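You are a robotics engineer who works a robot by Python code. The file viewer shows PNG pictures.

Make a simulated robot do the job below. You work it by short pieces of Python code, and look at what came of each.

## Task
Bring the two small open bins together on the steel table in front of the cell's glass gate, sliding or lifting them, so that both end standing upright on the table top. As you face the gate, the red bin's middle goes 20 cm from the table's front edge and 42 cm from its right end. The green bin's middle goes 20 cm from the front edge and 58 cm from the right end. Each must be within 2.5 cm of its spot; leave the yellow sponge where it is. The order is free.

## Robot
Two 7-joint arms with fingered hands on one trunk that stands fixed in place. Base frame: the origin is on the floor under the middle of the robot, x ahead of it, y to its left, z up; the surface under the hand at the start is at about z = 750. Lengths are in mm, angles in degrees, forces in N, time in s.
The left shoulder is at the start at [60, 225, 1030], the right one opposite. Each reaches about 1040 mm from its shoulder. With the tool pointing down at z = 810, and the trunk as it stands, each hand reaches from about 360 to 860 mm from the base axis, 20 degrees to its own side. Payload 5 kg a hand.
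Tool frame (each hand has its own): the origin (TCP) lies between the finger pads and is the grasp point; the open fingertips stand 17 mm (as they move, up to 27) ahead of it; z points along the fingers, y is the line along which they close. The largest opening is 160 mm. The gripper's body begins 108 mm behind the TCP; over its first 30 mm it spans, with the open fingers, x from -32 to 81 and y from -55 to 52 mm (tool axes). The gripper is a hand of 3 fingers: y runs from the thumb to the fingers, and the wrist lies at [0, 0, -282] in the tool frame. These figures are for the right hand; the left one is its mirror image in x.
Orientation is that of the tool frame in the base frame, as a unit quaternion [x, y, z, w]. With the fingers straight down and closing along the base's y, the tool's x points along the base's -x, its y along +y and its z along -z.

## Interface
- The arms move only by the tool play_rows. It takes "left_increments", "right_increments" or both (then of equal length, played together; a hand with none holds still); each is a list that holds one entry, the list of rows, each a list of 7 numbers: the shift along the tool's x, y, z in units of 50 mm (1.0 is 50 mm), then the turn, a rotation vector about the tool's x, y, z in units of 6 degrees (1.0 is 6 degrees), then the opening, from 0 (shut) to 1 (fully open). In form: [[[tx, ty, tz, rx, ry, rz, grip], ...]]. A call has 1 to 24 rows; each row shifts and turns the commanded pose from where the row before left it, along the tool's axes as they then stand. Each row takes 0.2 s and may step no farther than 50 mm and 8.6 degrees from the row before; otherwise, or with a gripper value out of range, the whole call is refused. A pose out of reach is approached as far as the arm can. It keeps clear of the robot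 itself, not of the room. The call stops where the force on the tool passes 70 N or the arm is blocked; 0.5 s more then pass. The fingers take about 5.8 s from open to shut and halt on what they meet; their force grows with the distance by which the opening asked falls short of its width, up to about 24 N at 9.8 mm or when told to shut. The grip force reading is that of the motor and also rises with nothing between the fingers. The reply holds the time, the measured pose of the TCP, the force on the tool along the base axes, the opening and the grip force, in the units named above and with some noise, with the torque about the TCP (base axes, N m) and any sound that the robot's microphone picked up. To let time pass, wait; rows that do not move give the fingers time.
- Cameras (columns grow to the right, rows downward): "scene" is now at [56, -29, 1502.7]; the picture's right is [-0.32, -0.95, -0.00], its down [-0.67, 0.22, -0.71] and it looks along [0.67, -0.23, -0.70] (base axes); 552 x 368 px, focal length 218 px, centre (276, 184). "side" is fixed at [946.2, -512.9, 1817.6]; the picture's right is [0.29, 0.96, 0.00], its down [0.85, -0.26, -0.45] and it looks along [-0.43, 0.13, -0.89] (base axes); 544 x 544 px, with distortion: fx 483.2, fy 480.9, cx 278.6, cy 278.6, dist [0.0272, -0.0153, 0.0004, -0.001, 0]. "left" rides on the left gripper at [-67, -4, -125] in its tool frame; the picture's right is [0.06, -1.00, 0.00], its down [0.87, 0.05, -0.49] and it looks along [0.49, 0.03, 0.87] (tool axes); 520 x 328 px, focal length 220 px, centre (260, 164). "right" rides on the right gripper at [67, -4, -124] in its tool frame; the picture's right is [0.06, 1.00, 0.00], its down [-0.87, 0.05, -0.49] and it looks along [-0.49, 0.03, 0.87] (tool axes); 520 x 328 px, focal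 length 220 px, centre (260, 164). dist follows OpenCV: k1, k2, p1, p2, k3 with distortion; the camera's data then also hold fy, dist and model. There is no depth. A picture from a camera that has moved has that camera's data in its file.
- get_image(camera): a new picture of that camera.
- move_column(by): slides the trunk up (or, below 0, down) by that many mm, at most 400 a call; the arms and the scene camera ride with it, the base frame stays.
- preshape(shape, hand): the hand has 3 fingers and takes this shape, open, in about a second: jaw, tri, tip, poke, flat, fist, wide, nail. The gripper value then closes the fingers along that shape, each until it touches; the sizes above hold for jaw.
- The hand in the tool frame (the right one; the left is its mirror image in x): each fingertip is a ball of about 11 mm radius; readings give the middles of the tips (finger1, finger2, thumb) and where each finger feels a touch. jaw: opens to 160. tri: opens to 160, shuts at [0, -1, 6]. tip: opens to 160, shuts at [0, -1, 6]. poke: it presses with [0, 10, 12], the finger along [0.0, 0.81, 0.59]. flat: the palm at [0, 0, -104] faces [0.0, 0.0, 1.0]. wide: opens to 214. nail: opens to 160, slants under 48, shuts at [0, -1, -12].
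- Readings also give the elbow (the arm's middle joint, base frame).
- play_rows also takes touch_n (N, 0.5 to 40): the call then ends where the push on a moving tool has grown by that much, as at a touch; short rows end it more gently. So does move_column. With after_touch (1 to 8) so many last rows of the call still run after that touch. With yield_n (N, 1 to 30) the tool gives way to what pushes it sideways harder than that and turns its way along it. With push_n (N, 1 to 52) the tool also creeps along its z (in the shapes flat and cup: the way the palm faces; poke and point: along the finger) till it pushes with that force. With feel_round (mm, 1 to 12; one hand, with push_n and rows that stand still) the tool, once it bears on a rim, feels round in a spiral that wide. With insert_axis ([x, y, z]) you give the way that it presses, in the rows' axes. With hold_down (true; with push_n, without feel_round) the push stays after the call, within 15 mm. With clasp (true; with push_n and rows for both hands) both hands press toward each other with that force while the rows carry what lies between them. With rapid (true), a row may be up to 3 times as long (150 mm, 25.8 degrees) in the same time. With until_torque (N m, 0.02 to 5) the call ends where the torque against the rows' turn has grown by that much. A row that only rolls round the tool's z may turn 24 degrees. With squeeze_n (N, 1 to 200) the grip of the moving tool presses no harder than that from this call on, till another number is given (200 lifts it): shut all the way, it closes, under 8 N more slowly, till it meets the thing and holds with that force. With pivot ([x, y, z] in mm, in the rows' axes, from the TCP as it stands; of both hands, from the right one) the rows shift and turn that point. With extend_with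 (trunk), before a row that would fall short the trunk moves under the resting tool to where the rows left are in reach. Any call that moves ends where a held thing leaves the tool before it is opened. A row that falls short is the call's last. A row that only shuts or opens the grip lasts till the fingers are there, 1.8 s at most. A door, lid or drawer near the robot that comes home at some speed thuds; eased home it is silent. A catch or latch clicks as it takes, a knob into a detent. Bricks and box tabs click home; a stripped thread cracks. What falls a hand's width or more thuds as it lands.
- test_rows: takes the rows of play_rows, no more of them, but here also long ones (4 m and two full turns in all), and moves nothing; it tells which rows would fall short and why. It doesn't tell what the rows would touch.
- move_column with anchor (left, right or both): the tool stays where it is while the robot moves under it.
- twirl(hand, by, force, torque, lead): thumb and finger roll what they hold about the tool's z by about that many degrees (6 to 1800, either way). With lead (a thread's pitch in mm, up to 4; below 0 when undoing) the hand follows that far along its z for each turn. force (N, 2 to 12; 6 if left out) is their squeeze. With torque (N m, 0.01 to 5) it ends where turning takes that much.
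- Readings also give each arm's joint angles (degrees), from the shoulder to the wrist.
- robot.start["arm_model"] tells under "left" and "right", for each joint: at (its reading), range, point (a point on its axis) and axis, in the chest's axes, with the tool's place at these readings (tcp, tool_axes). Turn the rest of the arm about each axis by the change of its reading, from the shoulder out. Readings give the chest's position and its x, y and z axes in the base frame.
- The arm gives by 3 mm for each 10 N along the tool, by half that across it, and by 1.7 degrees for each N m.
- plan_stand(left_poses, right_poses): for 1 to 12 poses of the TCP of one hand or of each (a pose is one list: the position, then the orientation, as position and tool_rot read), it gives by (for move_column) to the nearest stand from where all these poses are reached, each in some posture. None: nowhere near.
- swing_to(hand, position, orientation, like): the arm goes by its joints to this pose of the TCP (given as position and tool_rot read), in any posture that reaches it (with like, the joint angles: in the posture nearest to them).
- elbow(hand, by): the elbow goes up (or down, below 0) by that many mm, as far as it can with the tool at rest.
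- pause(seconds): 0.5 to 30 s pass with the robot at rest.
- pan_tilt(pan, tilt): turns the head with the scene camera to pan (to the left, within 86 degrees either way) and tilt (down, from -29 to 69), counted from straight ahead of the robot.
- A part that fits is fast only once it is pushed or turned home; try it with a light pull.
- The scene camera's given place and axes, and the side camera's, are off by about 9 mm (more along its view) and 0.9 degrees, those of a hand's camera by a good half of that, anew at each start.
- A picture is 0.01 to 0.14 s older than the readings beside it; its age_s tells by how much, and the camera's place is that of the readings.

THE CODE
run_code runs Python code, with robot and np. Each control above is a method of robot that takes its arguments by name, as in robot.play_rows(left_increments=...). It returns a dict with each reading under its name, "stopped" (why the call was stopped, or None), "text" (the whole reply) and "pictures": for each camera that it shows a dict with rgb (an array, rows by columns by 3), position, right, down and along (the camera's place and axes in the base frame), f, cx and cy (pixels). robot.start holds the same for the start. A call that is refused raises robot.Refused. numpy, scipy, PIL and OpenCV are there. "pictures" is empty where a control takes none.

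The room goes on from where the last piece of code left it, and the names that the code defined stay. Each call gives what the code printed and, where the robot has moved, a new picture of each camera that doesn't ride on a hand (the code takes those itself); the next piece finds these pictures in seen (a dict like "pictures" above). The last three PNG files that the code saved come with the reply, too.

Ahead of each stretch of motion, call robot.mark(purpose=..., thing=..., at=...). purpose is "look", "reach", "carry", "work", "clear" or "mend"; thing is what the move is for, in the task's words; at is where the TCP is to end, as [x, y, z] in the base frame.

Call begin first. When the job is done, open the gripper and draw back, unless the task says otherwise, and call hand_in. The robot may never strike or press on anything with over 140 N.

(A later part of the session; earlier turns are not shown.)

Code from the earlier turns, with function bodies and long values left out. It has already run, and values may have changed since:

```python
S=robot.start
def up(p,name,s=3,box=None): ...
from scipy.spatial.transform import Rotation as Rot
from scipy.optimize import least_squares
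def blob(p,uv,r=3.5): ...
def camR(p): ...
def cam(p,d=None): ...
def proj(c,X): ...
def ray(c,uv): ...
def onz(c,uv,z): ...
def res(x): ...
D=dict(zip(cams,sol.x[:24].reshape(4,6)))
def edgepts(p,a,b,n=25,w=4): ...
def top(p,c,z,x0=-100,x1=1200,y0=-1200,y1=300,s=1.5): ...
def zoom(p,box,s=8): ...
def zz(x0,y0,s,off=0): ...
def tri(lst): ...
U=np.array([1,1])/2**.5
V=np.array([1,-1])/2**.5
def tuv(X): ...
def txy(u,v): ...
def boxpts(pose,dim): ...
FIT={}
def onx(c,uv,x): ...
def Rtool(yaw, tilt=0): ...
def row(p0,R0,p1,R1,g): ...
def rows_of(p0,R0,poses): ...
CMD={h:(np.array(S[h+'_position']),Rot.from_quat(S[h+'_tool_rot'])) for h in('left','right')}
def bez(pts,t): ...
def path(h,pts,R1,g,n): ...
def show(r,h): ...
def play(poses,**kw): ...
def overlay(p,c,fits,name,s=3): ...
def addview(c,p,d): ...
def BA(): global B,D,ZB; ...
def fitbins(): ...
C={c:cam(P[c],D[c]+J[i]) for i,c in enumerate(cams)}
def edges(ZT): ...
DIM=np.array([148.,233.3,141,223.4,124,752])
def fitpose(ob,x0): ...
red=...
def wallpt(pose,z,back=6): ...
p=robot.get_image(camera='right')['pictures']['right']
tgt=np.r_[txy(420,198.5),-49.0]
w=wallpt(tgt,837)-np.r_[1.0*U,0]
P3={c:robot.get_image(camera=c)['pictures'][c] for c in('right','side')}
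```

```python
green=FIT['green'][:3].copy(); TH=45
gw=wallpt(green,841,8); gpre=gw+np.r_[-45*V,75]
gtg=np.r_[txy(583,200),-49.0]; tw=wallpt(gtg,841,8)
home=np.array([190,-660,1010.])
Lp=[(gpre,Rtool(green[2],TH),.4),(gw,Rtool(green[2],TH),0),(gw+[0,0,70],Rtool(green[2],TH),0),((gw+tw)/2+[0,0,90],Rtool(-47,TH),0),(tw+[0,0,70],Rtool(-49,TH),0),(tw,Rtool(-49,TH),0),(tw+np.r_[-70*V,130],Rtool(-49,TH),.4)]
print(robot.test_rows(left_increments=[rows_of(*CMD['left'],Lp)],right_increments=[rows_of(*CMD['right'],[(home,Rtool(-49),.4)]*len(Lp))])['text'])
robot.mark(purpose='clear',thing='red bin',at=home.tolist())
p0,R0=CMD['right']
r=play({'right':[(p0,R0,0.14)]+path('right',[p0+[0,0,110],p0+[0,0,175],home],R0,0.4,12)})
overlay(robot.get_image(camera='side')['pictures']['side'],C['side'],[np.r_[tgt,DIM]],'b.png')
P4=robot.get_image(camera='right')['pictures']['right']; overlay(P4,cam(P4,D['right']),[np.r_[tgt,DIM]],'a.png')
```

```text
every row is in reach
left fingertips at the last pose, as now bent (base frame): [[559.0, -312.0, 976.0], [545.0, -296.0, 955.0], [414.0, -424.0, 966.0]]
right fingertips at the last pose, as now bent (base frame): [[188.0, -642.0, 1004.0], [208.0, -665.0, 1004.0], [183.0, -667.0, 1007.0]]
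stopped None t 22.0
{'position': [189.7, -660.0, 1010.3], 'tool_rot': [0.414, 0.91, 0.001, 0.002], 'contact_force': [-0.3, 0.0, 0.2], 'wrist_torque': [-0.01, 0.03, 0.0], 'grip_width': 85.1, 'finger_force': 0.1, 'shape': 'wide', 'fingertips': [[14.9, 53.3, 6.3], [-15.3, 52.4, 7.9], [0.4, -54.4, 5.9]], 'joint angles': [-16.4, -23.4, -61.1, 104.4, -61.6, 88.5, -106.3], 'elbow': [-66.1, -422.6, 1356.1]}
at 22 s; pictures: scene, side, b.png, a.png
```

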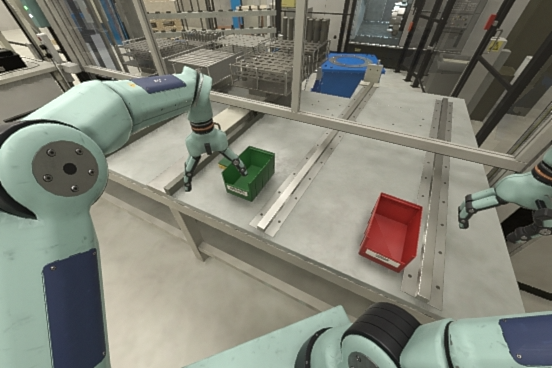

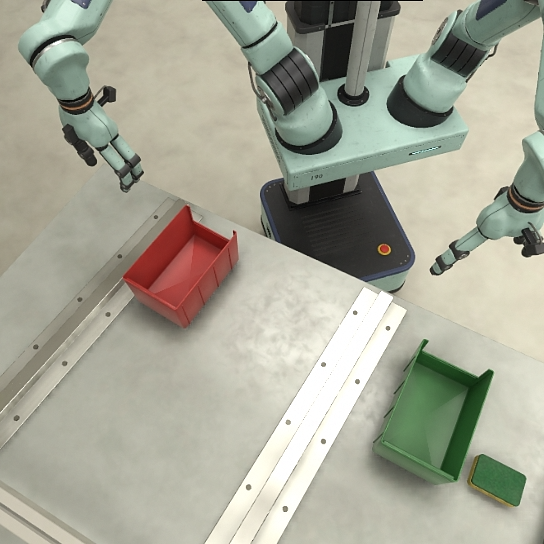

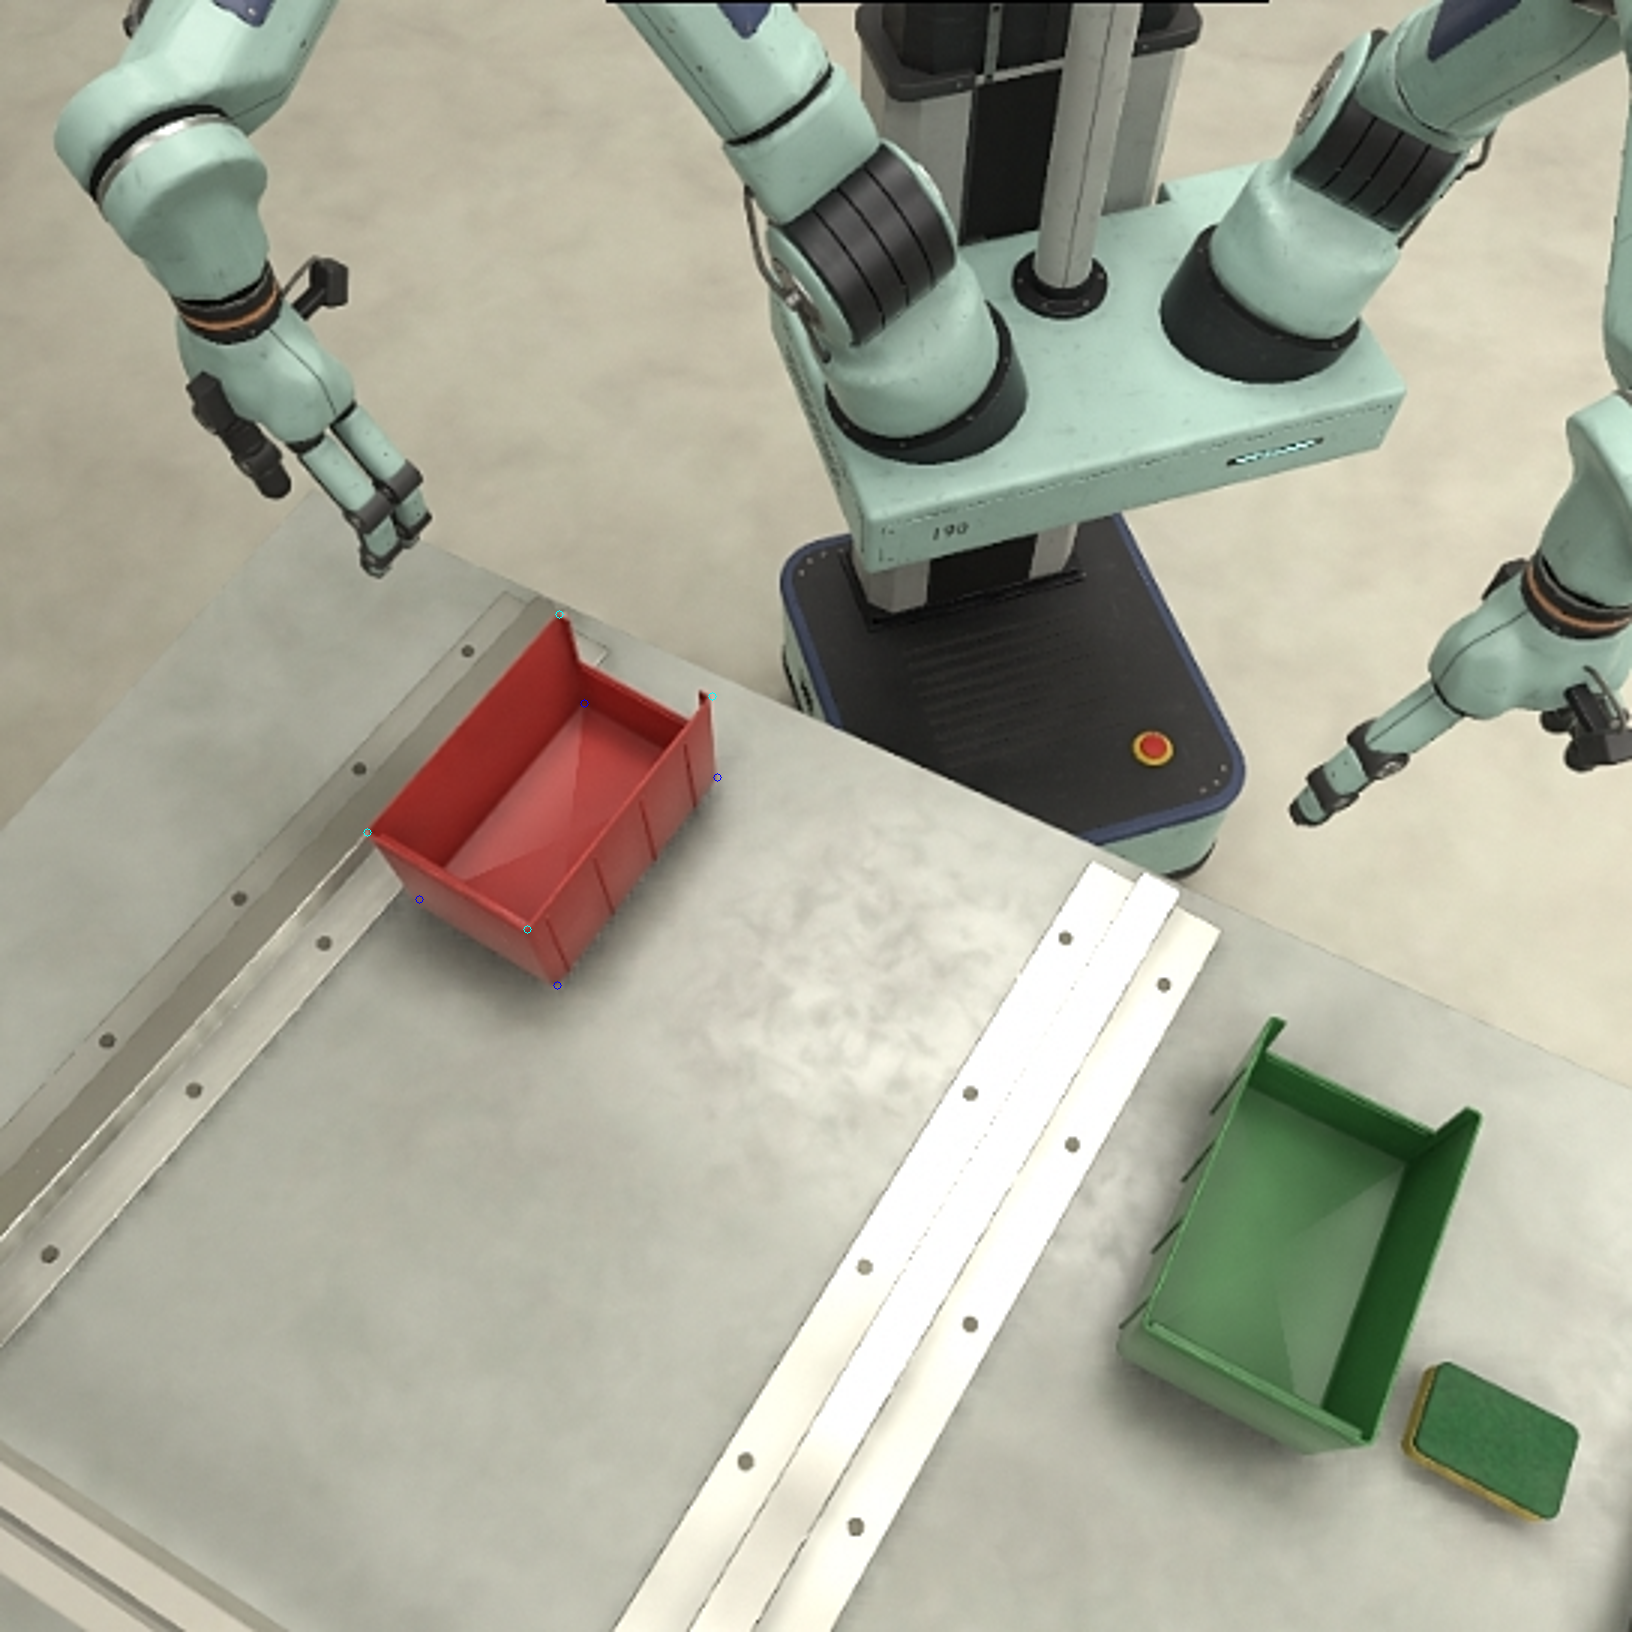

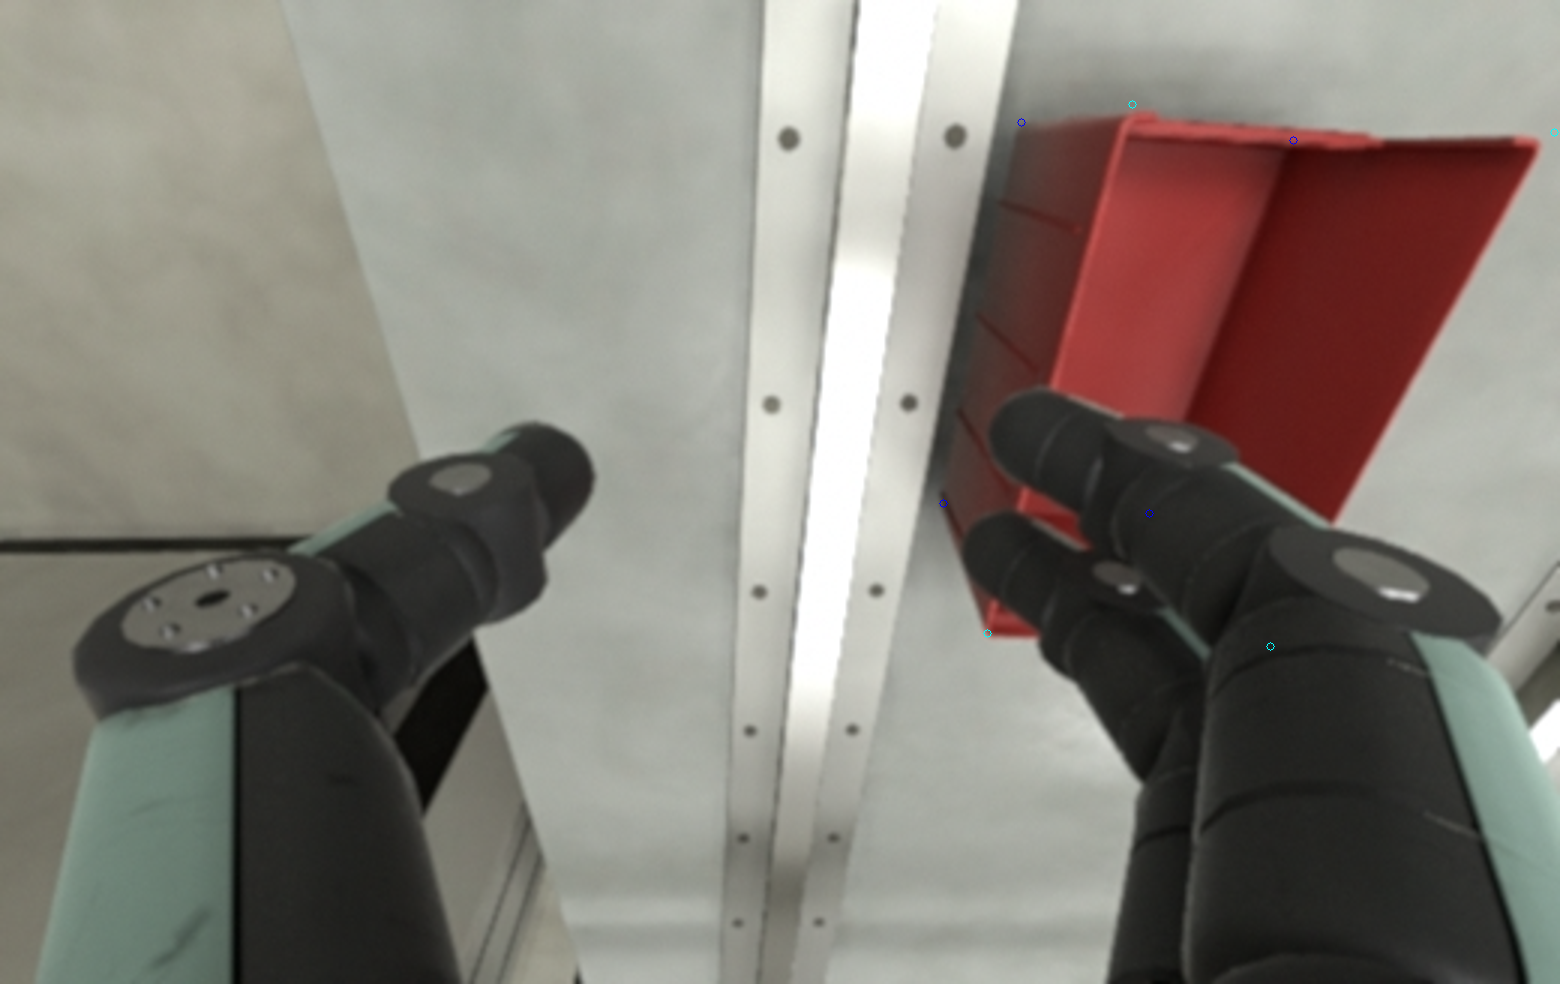

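```python
def camtool(c,rd,h):
    R=Rot.from_quat(rd[h+'_tool_rot']).as_matrix(); p=np.array(rd[h+'_position'])
    return dict(c,R=R.T@c['R'],t=R.T@(c['t']-p))
print('stub on the hand',tri([(camtool(C['side'],S,'right'),np.array((440,321))/3),(camtool(C['side'],r,'right'),np.array((208,424))/3)]).round())
robot.mark(purpose='reach',thing='green bin',at=gpre.tolist())
r=play({'left':path('left',[gpre+np.r_[-50*V,70],gpre],Rtool(green[2],TH),0.4,13)})
print(r['text'])
P5=robot.get_image(camera='left')['pictures']['left']; overlay(P5,cam(P5,D['left']),[np.r_[green,DIM]],'a.png')
```

```text
stub on the hand [ -52.   -1. -132.]
stopped None t 24.9
{'position': [860.9, -77.8, 914.5], 'tool_rot': [0.352, 0.854, -0.146, 0.353], 'contact_force': [0.9, -0.2, -0.5], 'wrist_torque': [-0.03, -0.01, -0.01], 'grip_width': 64.3, 'finger_force': 0.1, 'shape': 'jaw', 'fingertips': [[-15.2, 41.9, 5.6], [14.9, 41.7, 6.3], [-0.4, -44.0, 4.5]], 'joint angles': [-7.6, 59.4, 16.1, 63.3, -23.7, 30.1, 56.2], 'elbow': [423.1, 229.9, 1209.4]}
clock: 24.9
left_position: [860.9, -77.8, 914.5]
left_tool_rot: [0.352, 0.854, -0.146, 0.353]
left_contact_force: [0.9, -0.2, -0.5]
left_wrist_torque: [-0.03, -0.01, -0.01]
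left_grip_width: 64.3
left_finger_force: 0.1
left_shape: jaw
left_fingertips: [[-15.2, 41.9, 5.6], [14.9, 41.7, 6.3], [-0.4, -44.0, 4.5]]
left_joint angles: [-7.6, 59.4, 16.1, 63.3, -23.7, 30.1, 56.2]
left_elbow: [423.1, 229.9, 1209.4]
right_position: [190.1, -659.9, 1010.4]
right_tool_rot: [0.414, 0.91, 0.0, 0.001]
right_contact_force: [1.3, 0.1, 0.5]
right_wrist_torque: [0.01, 0.04, 0.01]
right_grip_width: 85.1
right_finger_force: 0.1
right_shape: wide
right_fingertips: [[14.9, 53.3, 6.3], [-15.3, 52.4, 7.9], [0.4, -54.4, 5.9]]
right_joint angles: [-16.4, -23.3, -61.1, 104.4, -61.6, 88.4, -106.3]
right_elbow: [-66.1, -422.6, 1356.1]
left joints allow a turn about the tool's z of: [250.0, -170.0]
trunk travel left (down, up): [-417.0, 173.0]
chest position: [0.0, -0.5, 1029.3]
chest axes: [[1.0, 0.0, -0.0002], [0.0, 1.0, 0.0001], [0.0002, -0.0001, 1.0]]
head pan, tilt: [-18.6, 44.8]
at 25 s; pictures: scene, side, a.png
```

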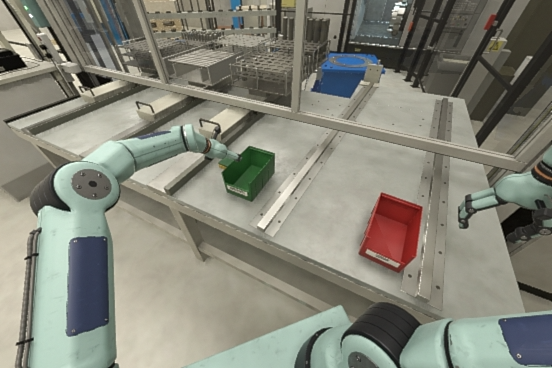

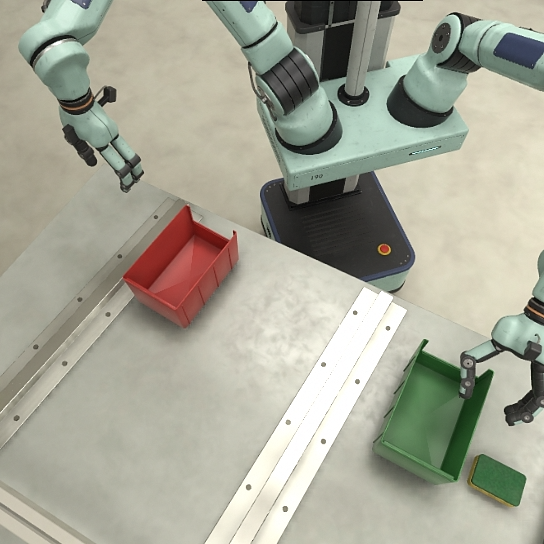

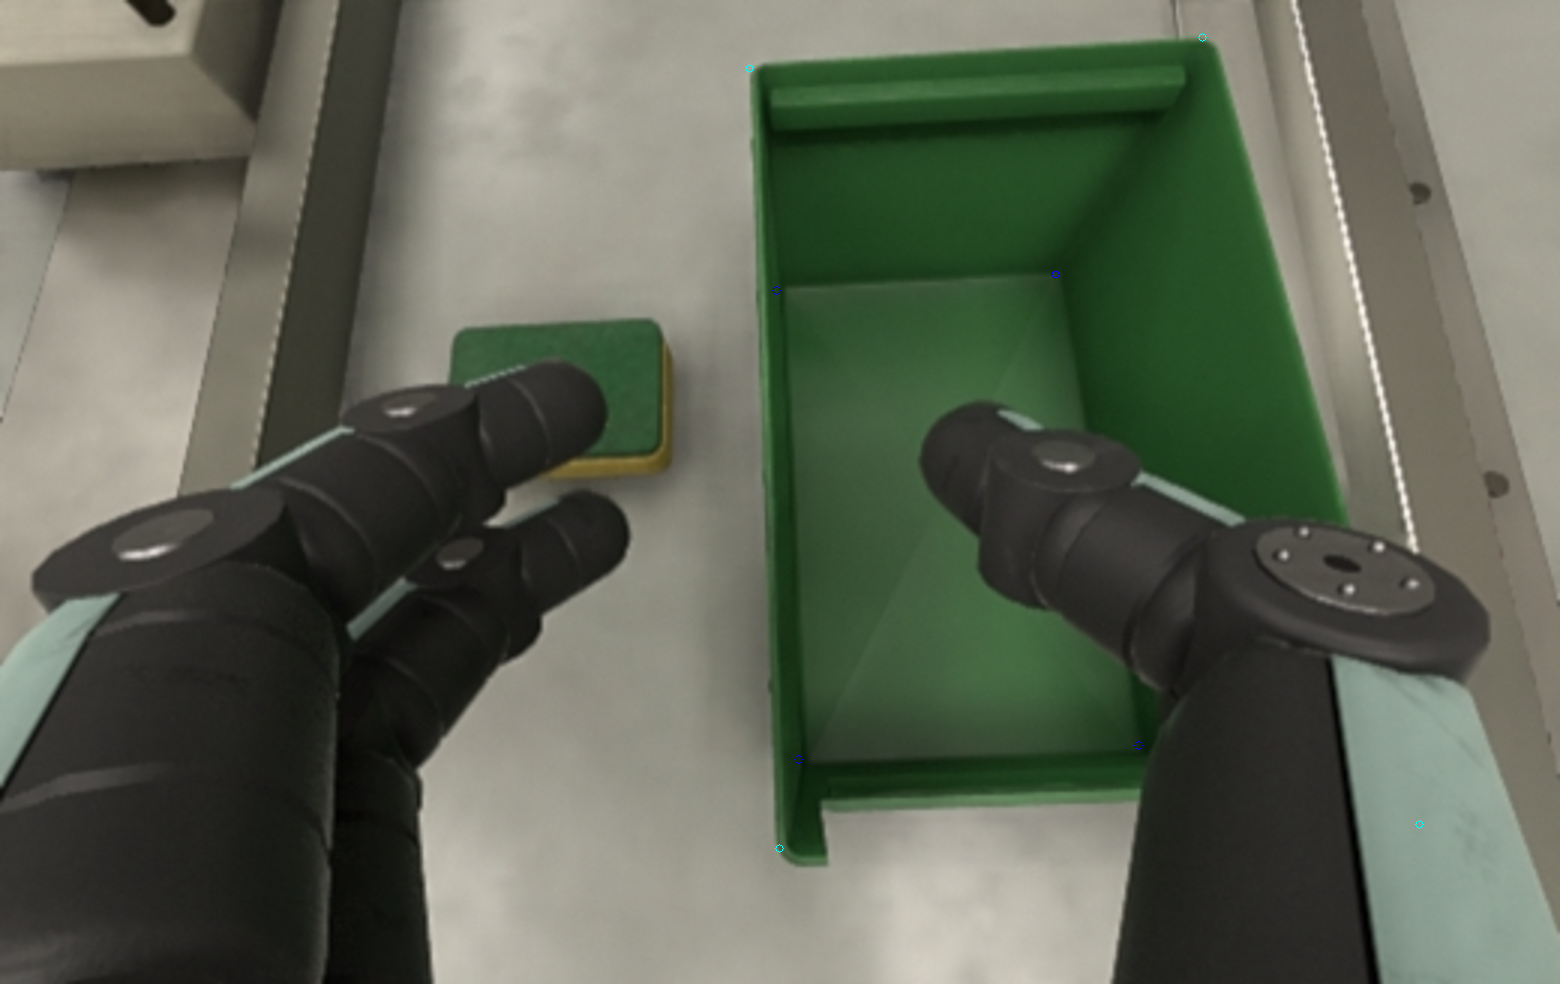

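```python
green[:2]+=-1.0*U-2*V
gw=wallpt(green,840,8)
robot.mark(purpose='reach',thing='green bin',at=gw.tolist())
Rg=Rtool(green[2],TH)
r=play({'left':path('left',[gw],Rg,0.18,6)+[(gw,Rg,0.0)]})
p=robot.get_image(camera='left')['pictures']['left']; overlay(p,cam(p,D['left']),[np.r_[green,DIM]],'a.png'); P6=p; r6=r
```

```text
stopped None t 28.3
{'position': [889.4, -109.7, 838.4], 'tool_rot': [0.351, 0.855, -0.147, 0.353], 'contact_force': [1.2, 0.2, -0.1], 'wrist_torque': [0.03, 0.02, -0.03], 'grip_width': 0.1, 'finger_force': 23.7, 'shape': 'jaw', 'fingertips': [[-15.9, 11.0, 6.6], [14.9, 9.2, 5.7], [-0.6, -9.7, 4.6]], 'touch': [[-15.6, 2.0, 5.2], [14.6, 1.3, 5.8], [0.1, -0.4, 3.1]], 'joint angles': [-8.7, 71.6, 15.9, 50.9, -23.4, 30.1, 53.6], 'elbow': [447.2, 188.8, 1138.4]}
at 28 s; pictures: scene, side, a.png
```

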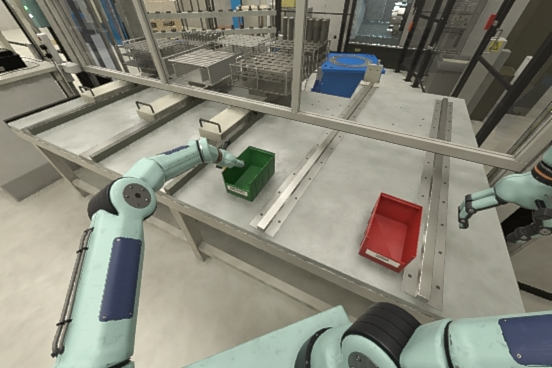

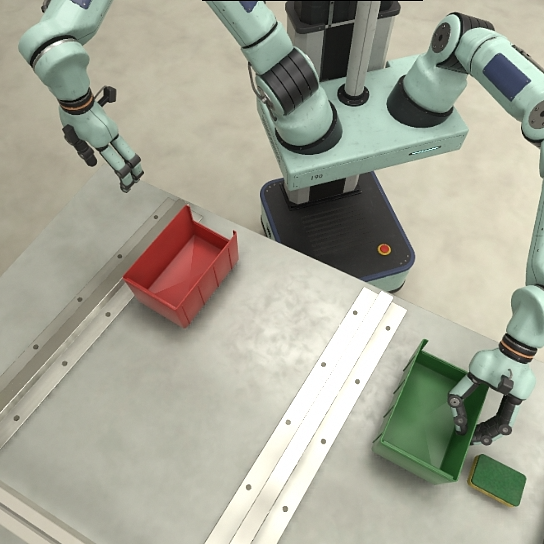

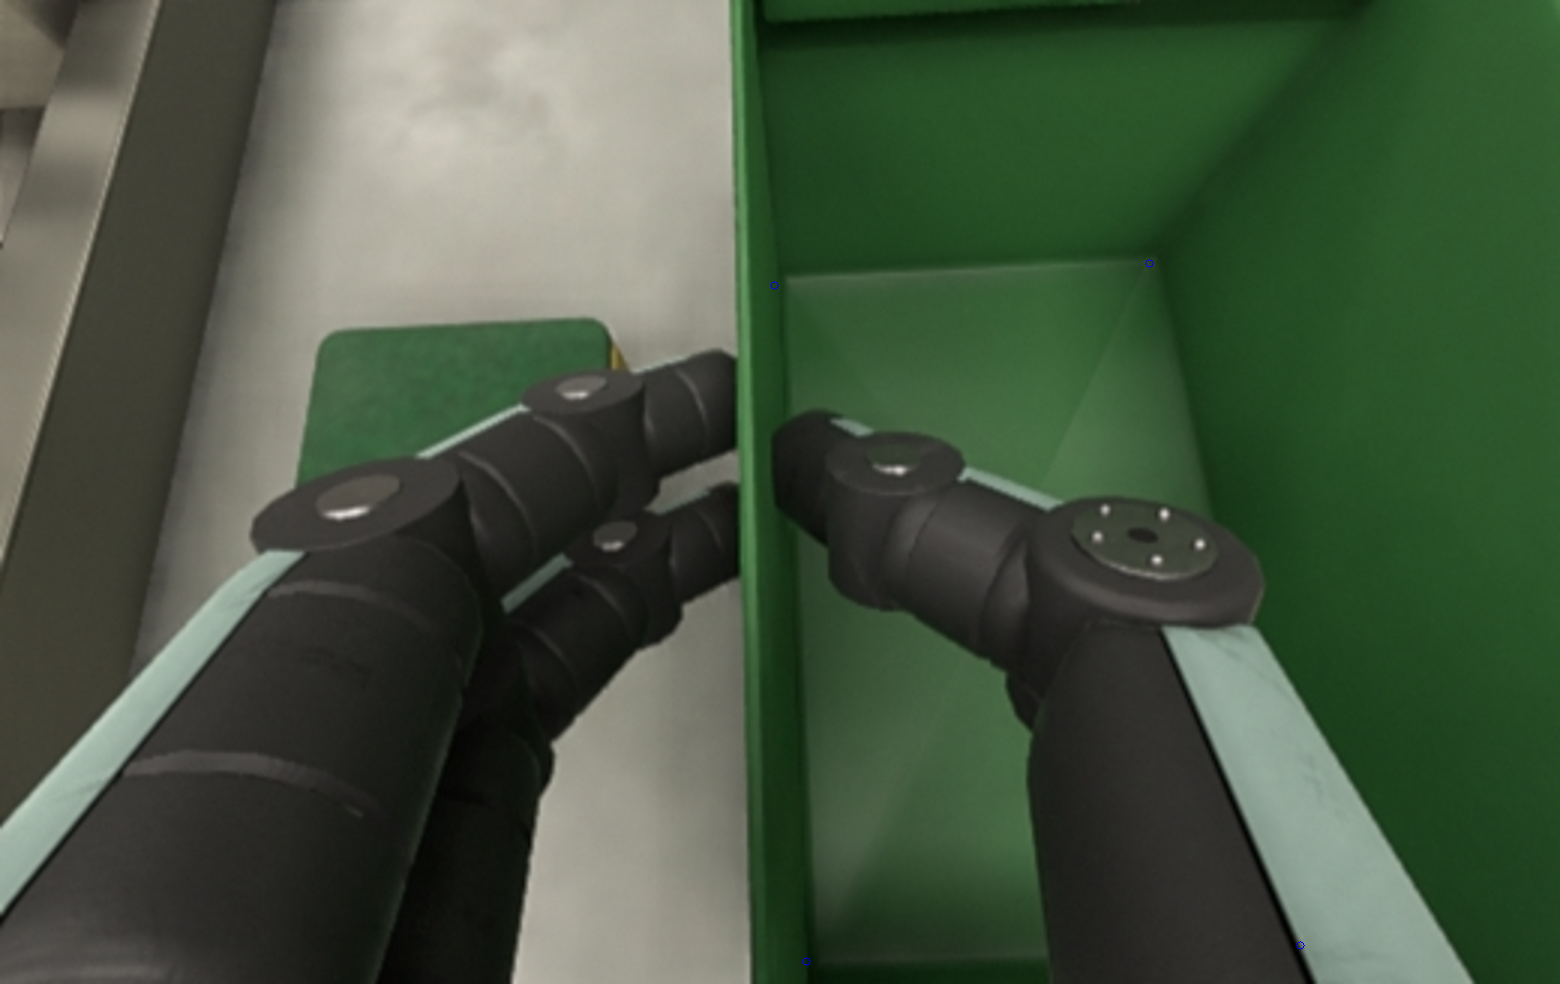

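```python
tw=wallpt(gtg,840,8)
robot.mark(purpose='carry',thing='green bin',at=tw.tolist())
l1=gw+np.r_[-15*U,75]
r=play({'left':path('left',[gw+[0,0,50],l1],Rg,0.0,8)})
P7={c:robot.get_image(camera=c)['pictures'][c] for c in('left','side','scene')}
f=np.r_[green,DIM]; f[:2]+=-15*U; f[8]+=75
overlay(P7['left'],cam(P7['left'],D['left']),[f],'a.png');overlay(P7['side'],C['side'],[f],'b.png',2);overlay(P7['scene'],cam(P7['scene'],D['scene']),[f],'c.png')
```

```text
stopped None t 30.2
{'position': [881.3, -120.6, 913.8], 'tool_rot': [0.352, 0.854, -0.144, 0.355], 'contact_force': [-0.5, 0.1, -2.3], 'wrist_torque': [0.15, -0.11, 0.03], 'grip_width': 0.1, 'finger_force': 24.2, 'shape': 'jaw', 'fingertips': [[-14.0, 8.6, 5.0], [15.3, 10.7, 5.7], [0.5, -11.3, 5.4]], 'touch': [[-15.5, 0.8, 7.7], [15.3, 2.8, 7.5], [0.3, -2.6, 3.4]], 'joint angles': [-11.8, 65.7, 15.5, 52.0, -26.3, 35.3, 56.9], 'elbow': [433.3, 190.0, 1181.1]}
at 30 s; pictures: scene, side, a.png, b.png, c.png
```

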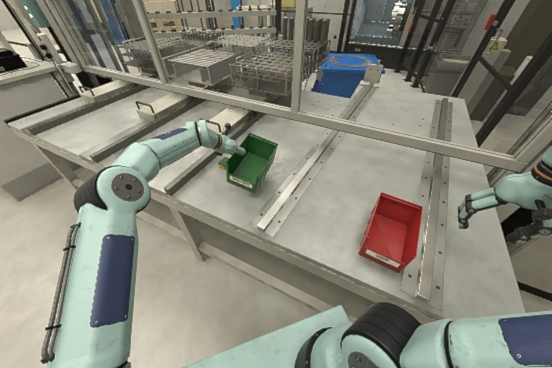

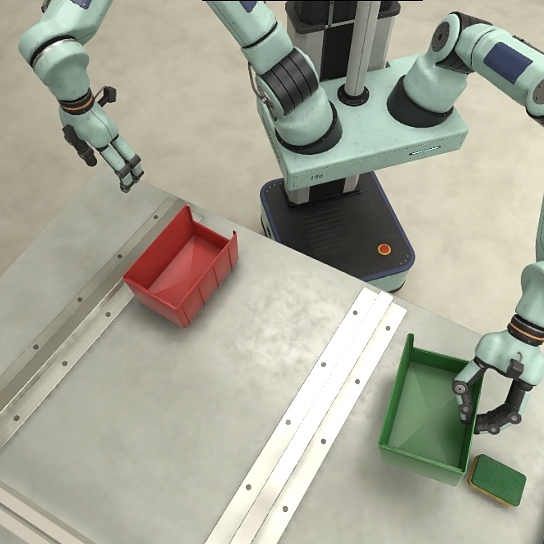

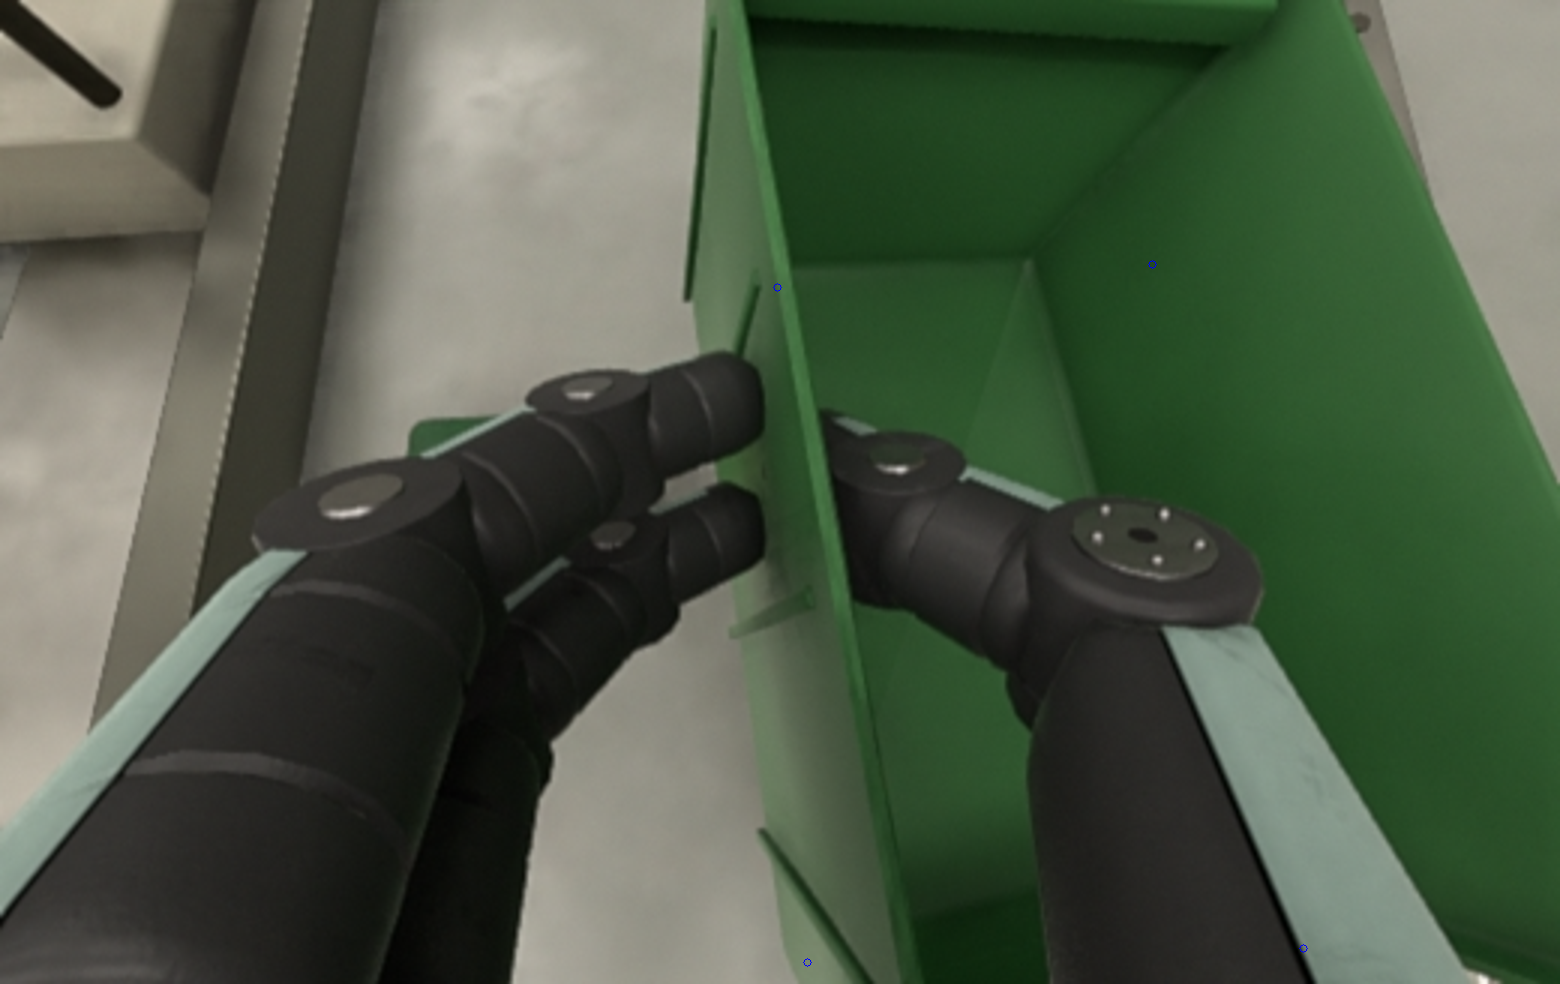

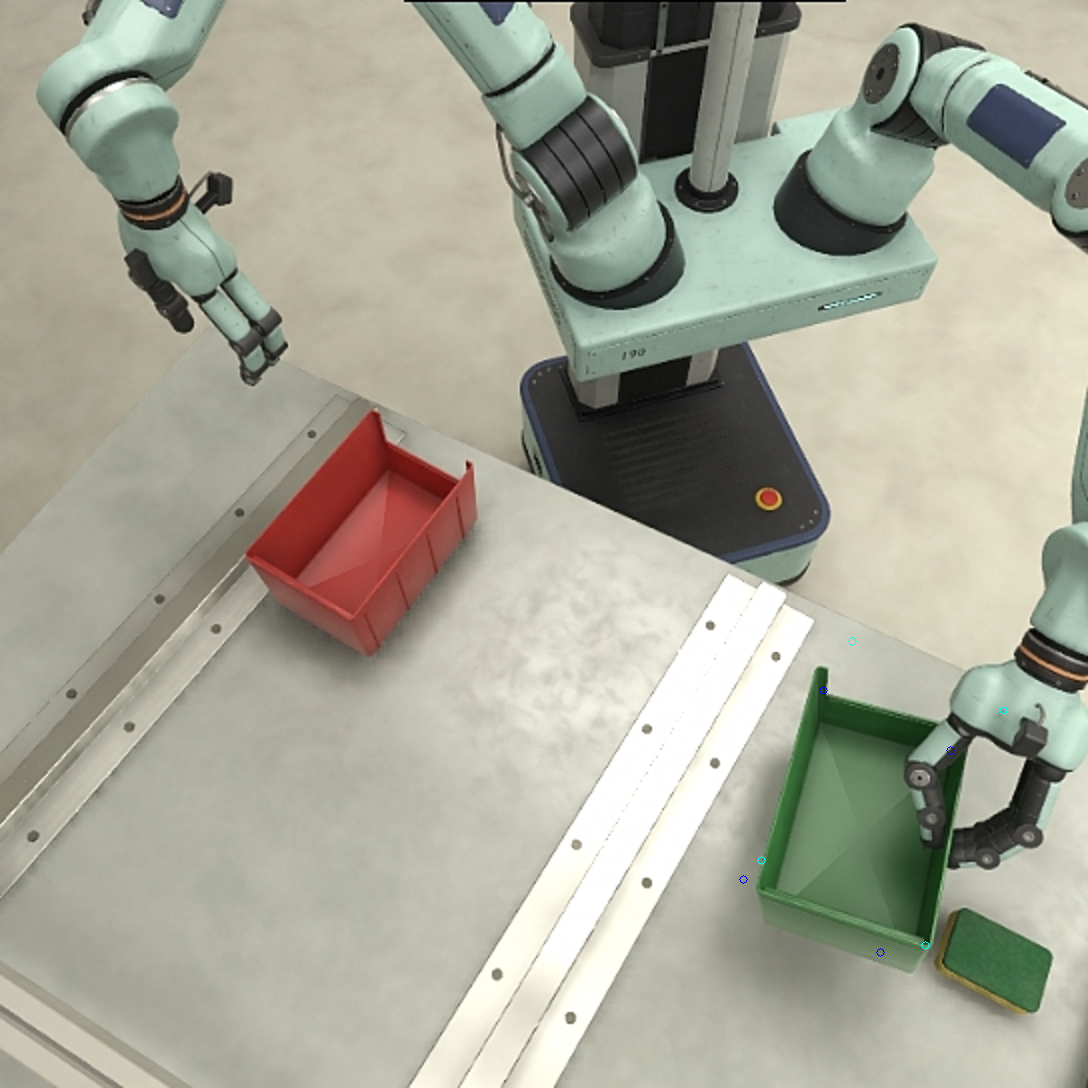

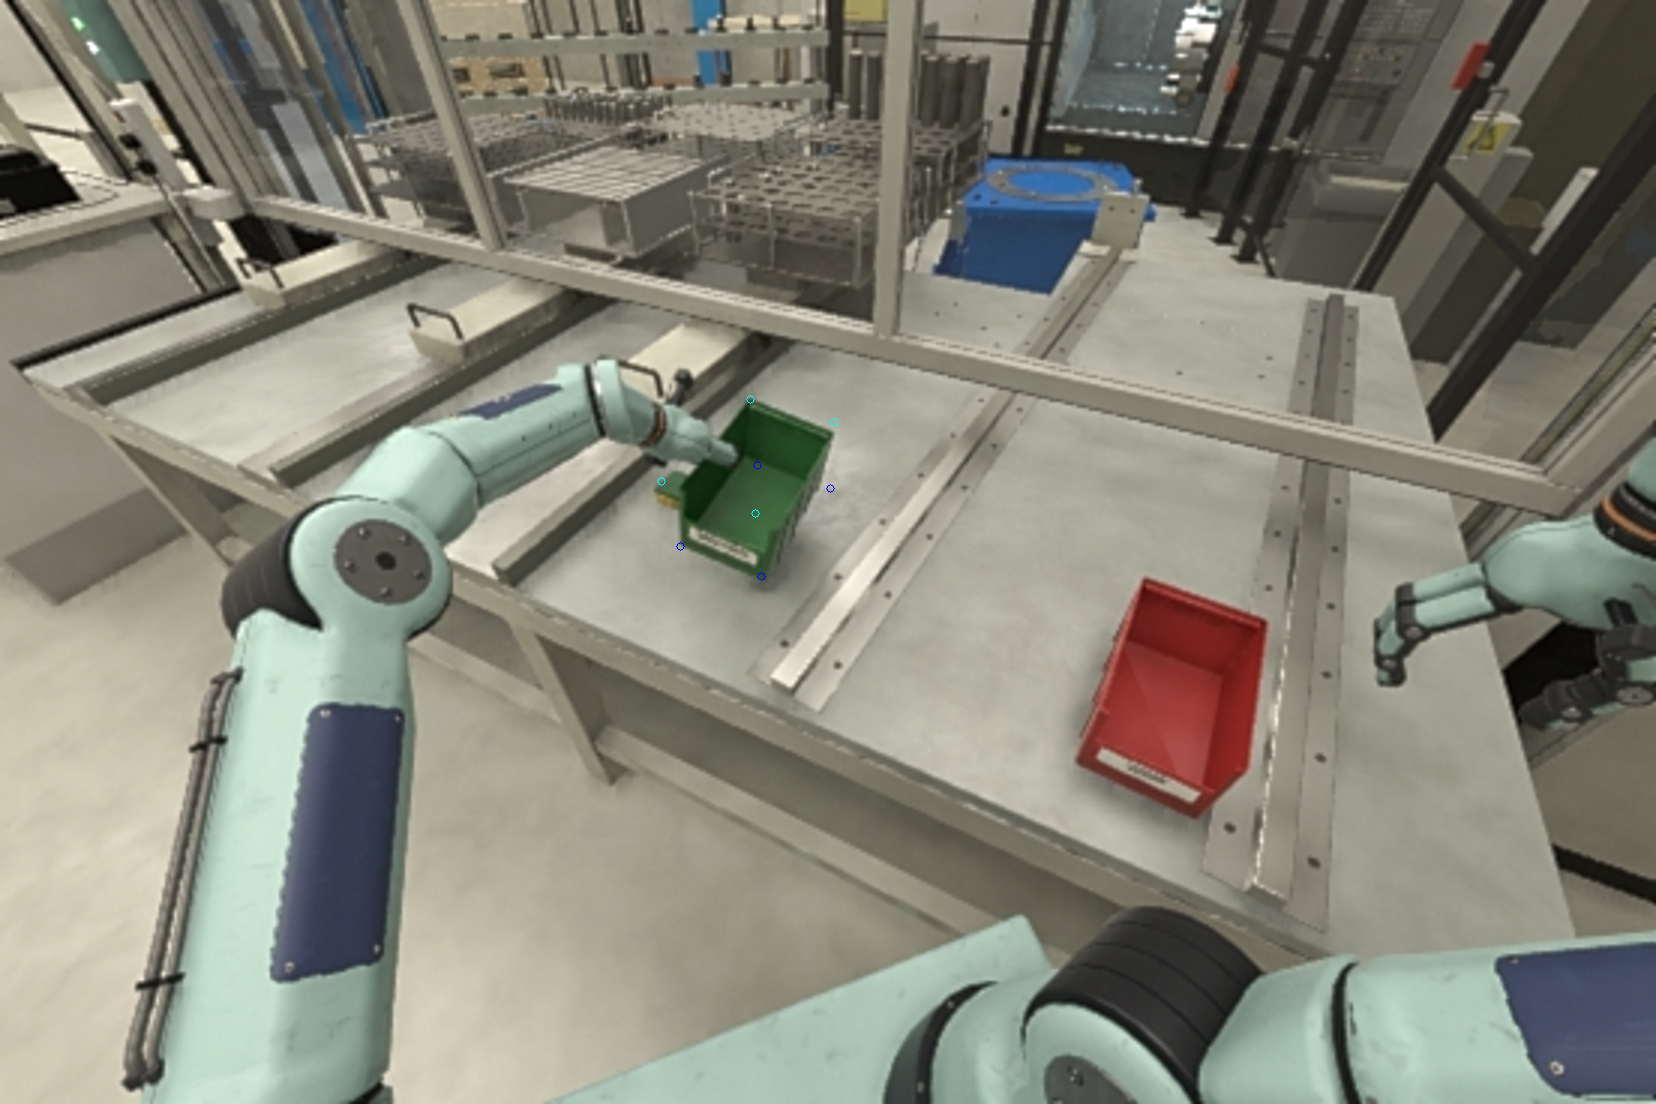

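```python
LOC=boxpts([0,0,0],np.r_[DIM[:5],0])
def fit6(ob,x0):
    def rr(x):
        R=Rot.from_euler('ZYX',x[3:],degrees=True)
        return np.concatenate([proj(c,x[:3]+R.apply(LOC[n]))[0]-np.array(uv)/s for c,s,d in ob for n,uv in d.items()])
    s=least_squares(rr,x0); R=Rot.from_euler('ZYX',s.x[3:],degrees=True)
    print(s.x.round(1),'res',np.abs(s.fun).max().round(1))
    for n in LOC:
        X=s.x[:3]+R.apply(LOC[n]); print(n,tuv(X).round(),X[2].round(),end='; ')
    return s.x[:3],R
pb,Rb=fit6([(C['side'],2,dict(tFR=(818,666),tBR=(757,890),tBL=(931,948),bBL=(910,975),bBR=(762,921))),(cam(P7['scene'],D['scene']),3,dict(tBL=(752,401),tBR=(835,431),bFR=(760,579),bFL=(683,548))),(cam(P7['left'],D['left']),3,dict(bBR=(1025,262)))],[830,-160,810,-40,0,10])
pt=np.array(r['left_position']);Rt=Rot.from_quat(r['left_tool_rot'])
print('\ntcp in bin',Rb.inv().apply(pt-pb).round(1))
Rlev=Rot.from_euler('z',-49,degrees=True)*Rb.inv()*Rt
print('rel rot in tool',np.degrees((Rtool(-49,TH).inv()*Rlev).as_rotvec()).round(1)); print(Rlev.as_matrix().round(2))
tl=np.r_[gtg[:2],752]+Rot.from_euler('z',-49,degrees=True).apply(Rb.inv().apply(pt-pb))
print(tl,tw)
print(robot.test_rows(left_increments=[rows_of(*CMD['left'],[((l1+tl)/2+[0,0,50],Rlev,0),(tl+[0,0,60],Rlev,0),(tl,Rlev,0)])])['text'])
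p=robot.get_image(camera='left')['pictures']['left']; print(np.abs(p['rgb'].astype(float)-P7['left']['rgb']).mean()); up(p,'a.png',2)
```

```text
[ 848.4 -160.5  808.5  -38.6   -3.5   12.4] res 1.8
tFL [1087.  132.] 938.0; tFR [943. 150.] 906.0; tBL [1113.  364.] 952.0; tBR [969. 382.] 921.0; bFL [1111.  142.] 817.0; bFR [975. 159.] 787.0; bBL [1136.  364.] 830.0; bBR [999. 381.] 800.0; 
tcp in bin [ 7.1 73.1 91.4]
rel rot in tool [13.3  2.7 -4.2]
[[-0.54  0.8   0.26]
 [ 0.52  0.56 -0.65]
 [-0.67 -0.22 -0.71]]
[ 530.94605677 -408.46900877  843.43679273] [ 530.2949179  -410.18745786  840.        ]
every row is in reach
left fingertips at the last pose, as now bent (base frame): [[548.0, -415.0, 847.0], [533.0, -399.0, 826.0], [524.0, -418.0, 841.0]]
0.9551614290181364
at 30 s; pictures: scene, side, a.png
```

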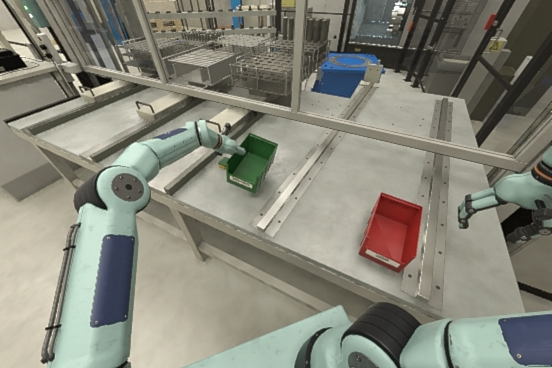

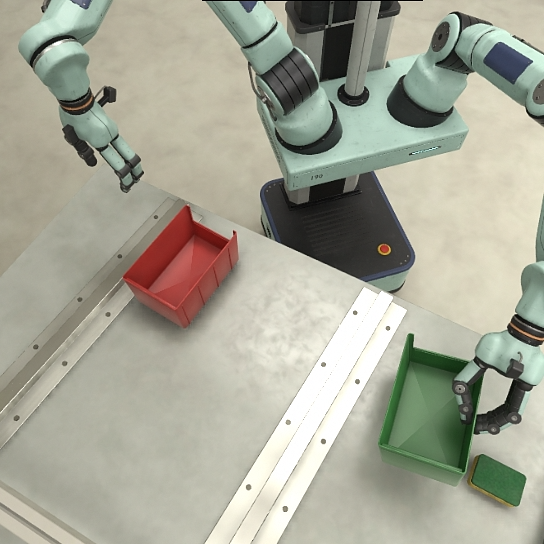

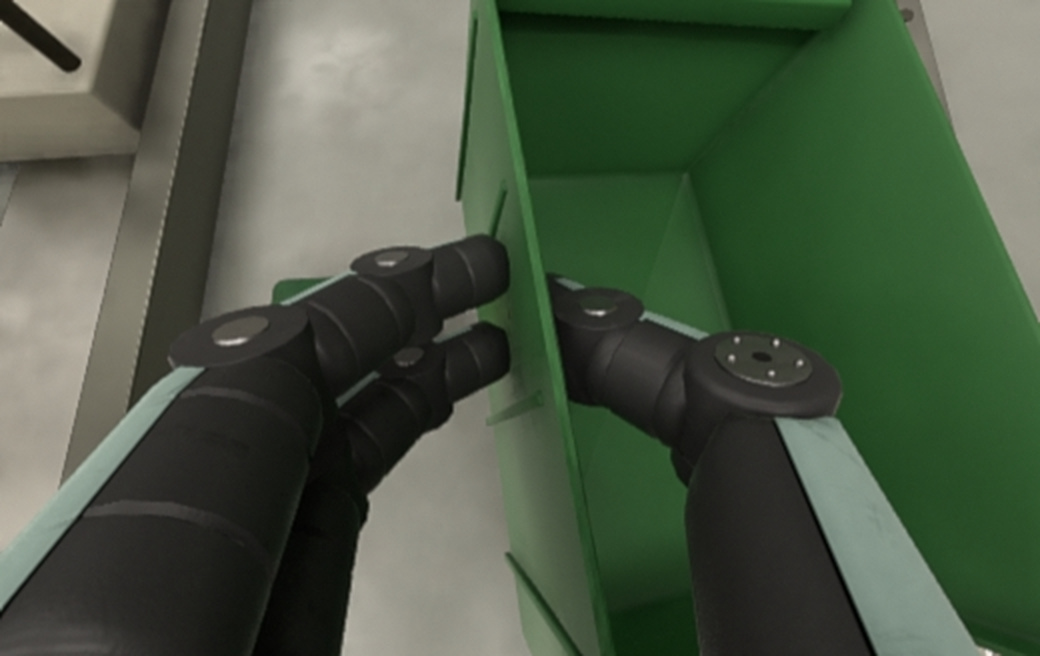

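```python
end=tl+np.r_[28*U,30]
ps=path('left',[l1+np.r_[-20*U,45],tl+np.r_[120*U,105],end],Rlev,0.0,18)
rel={n:Rt.inv().apply(pb+Rb.apply(LOC[n])-pt) for n in LOC}
ok=True
for p_,R_,_ in ps:
    X=np.array([p_+R_.apply(rel[n]) for n in LOC]); uv=tuv(X)
    over=uv[:,0].min()<895 and uv[:,0].max()>805
    print(uv[:,0].min().round(),uv[:,0].max().round(),X[:,2].min().round(),over)
    if over and X[:,2].min()<810: ok=False
if ok:
    r=play({'left':ps})
    P8={c:robot.get_image(camera=c)['pictures'][c] for c in('left','side','scene','right')}
    f=np.r_[gtg,DIM]; f[:2]+=28*U; f[8]+=30
    overlay(P8['left'],cam(P8['left'],D['left']),[f],'a.png');overlay(P8['side'],C['side'],[f],'b.png',3);overlay(P8['scene'],cam(P8['scene'],D['scene']),[f],'c.png')
```

```text
937.0 1128.0 796.0 False
921.0 1110.0 806.0 False
895.0 1081.0 814.0 False
869.0 1051.0 819.0 True
843.0 1021.0 823.0 True
817.0 991.0 826.0 True
791.0 961.0 827.0 True
765.0 932.0 828.0 True
740.0 902.0 827.0 True
714.0 872.0 826.0 True
688.0 843.0 824.0 True
660.0 816.0 821.0 True
633.0 789.0 817.0 False
605.0 763.0 812.0 False
579.0 737.0 804.0 False
553.0 714.0 795.0 False
537.0 700.0 787.0 False
529.0 693.0 782.0 False
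stopped None t 34.2
{'position': [549.5, -388.6, 872.6], 'tool_rot': [0.393, 0.838, -0.259, 0.276], 'contact_force': [0.9, 0.8, -4.3], 'wrist_torque': [0.16, -0.17, 0.02], 'grip_width': 0.1, 'finger_force': 23.8, 'shape': 'jaw', 'fingertips': [[-14.0, 8.6, 5.0], [15.3, 10.7, 5.7], [0.5, -11.3, 5.4]], 'touch': [[-14.8, 1.0, 7.0], [14.9, 3.8, 7.8], [-0.6, -3.7, 3.3]], 'joint angles': [-39.6, 60.0, 8.4, 87.4, -15.9, 7.9, 90.5], 'elbow': [338.0, 58.8, 1266.9]}
at 34 s; pictures: scene, side, a.png, b.png, c.png
```

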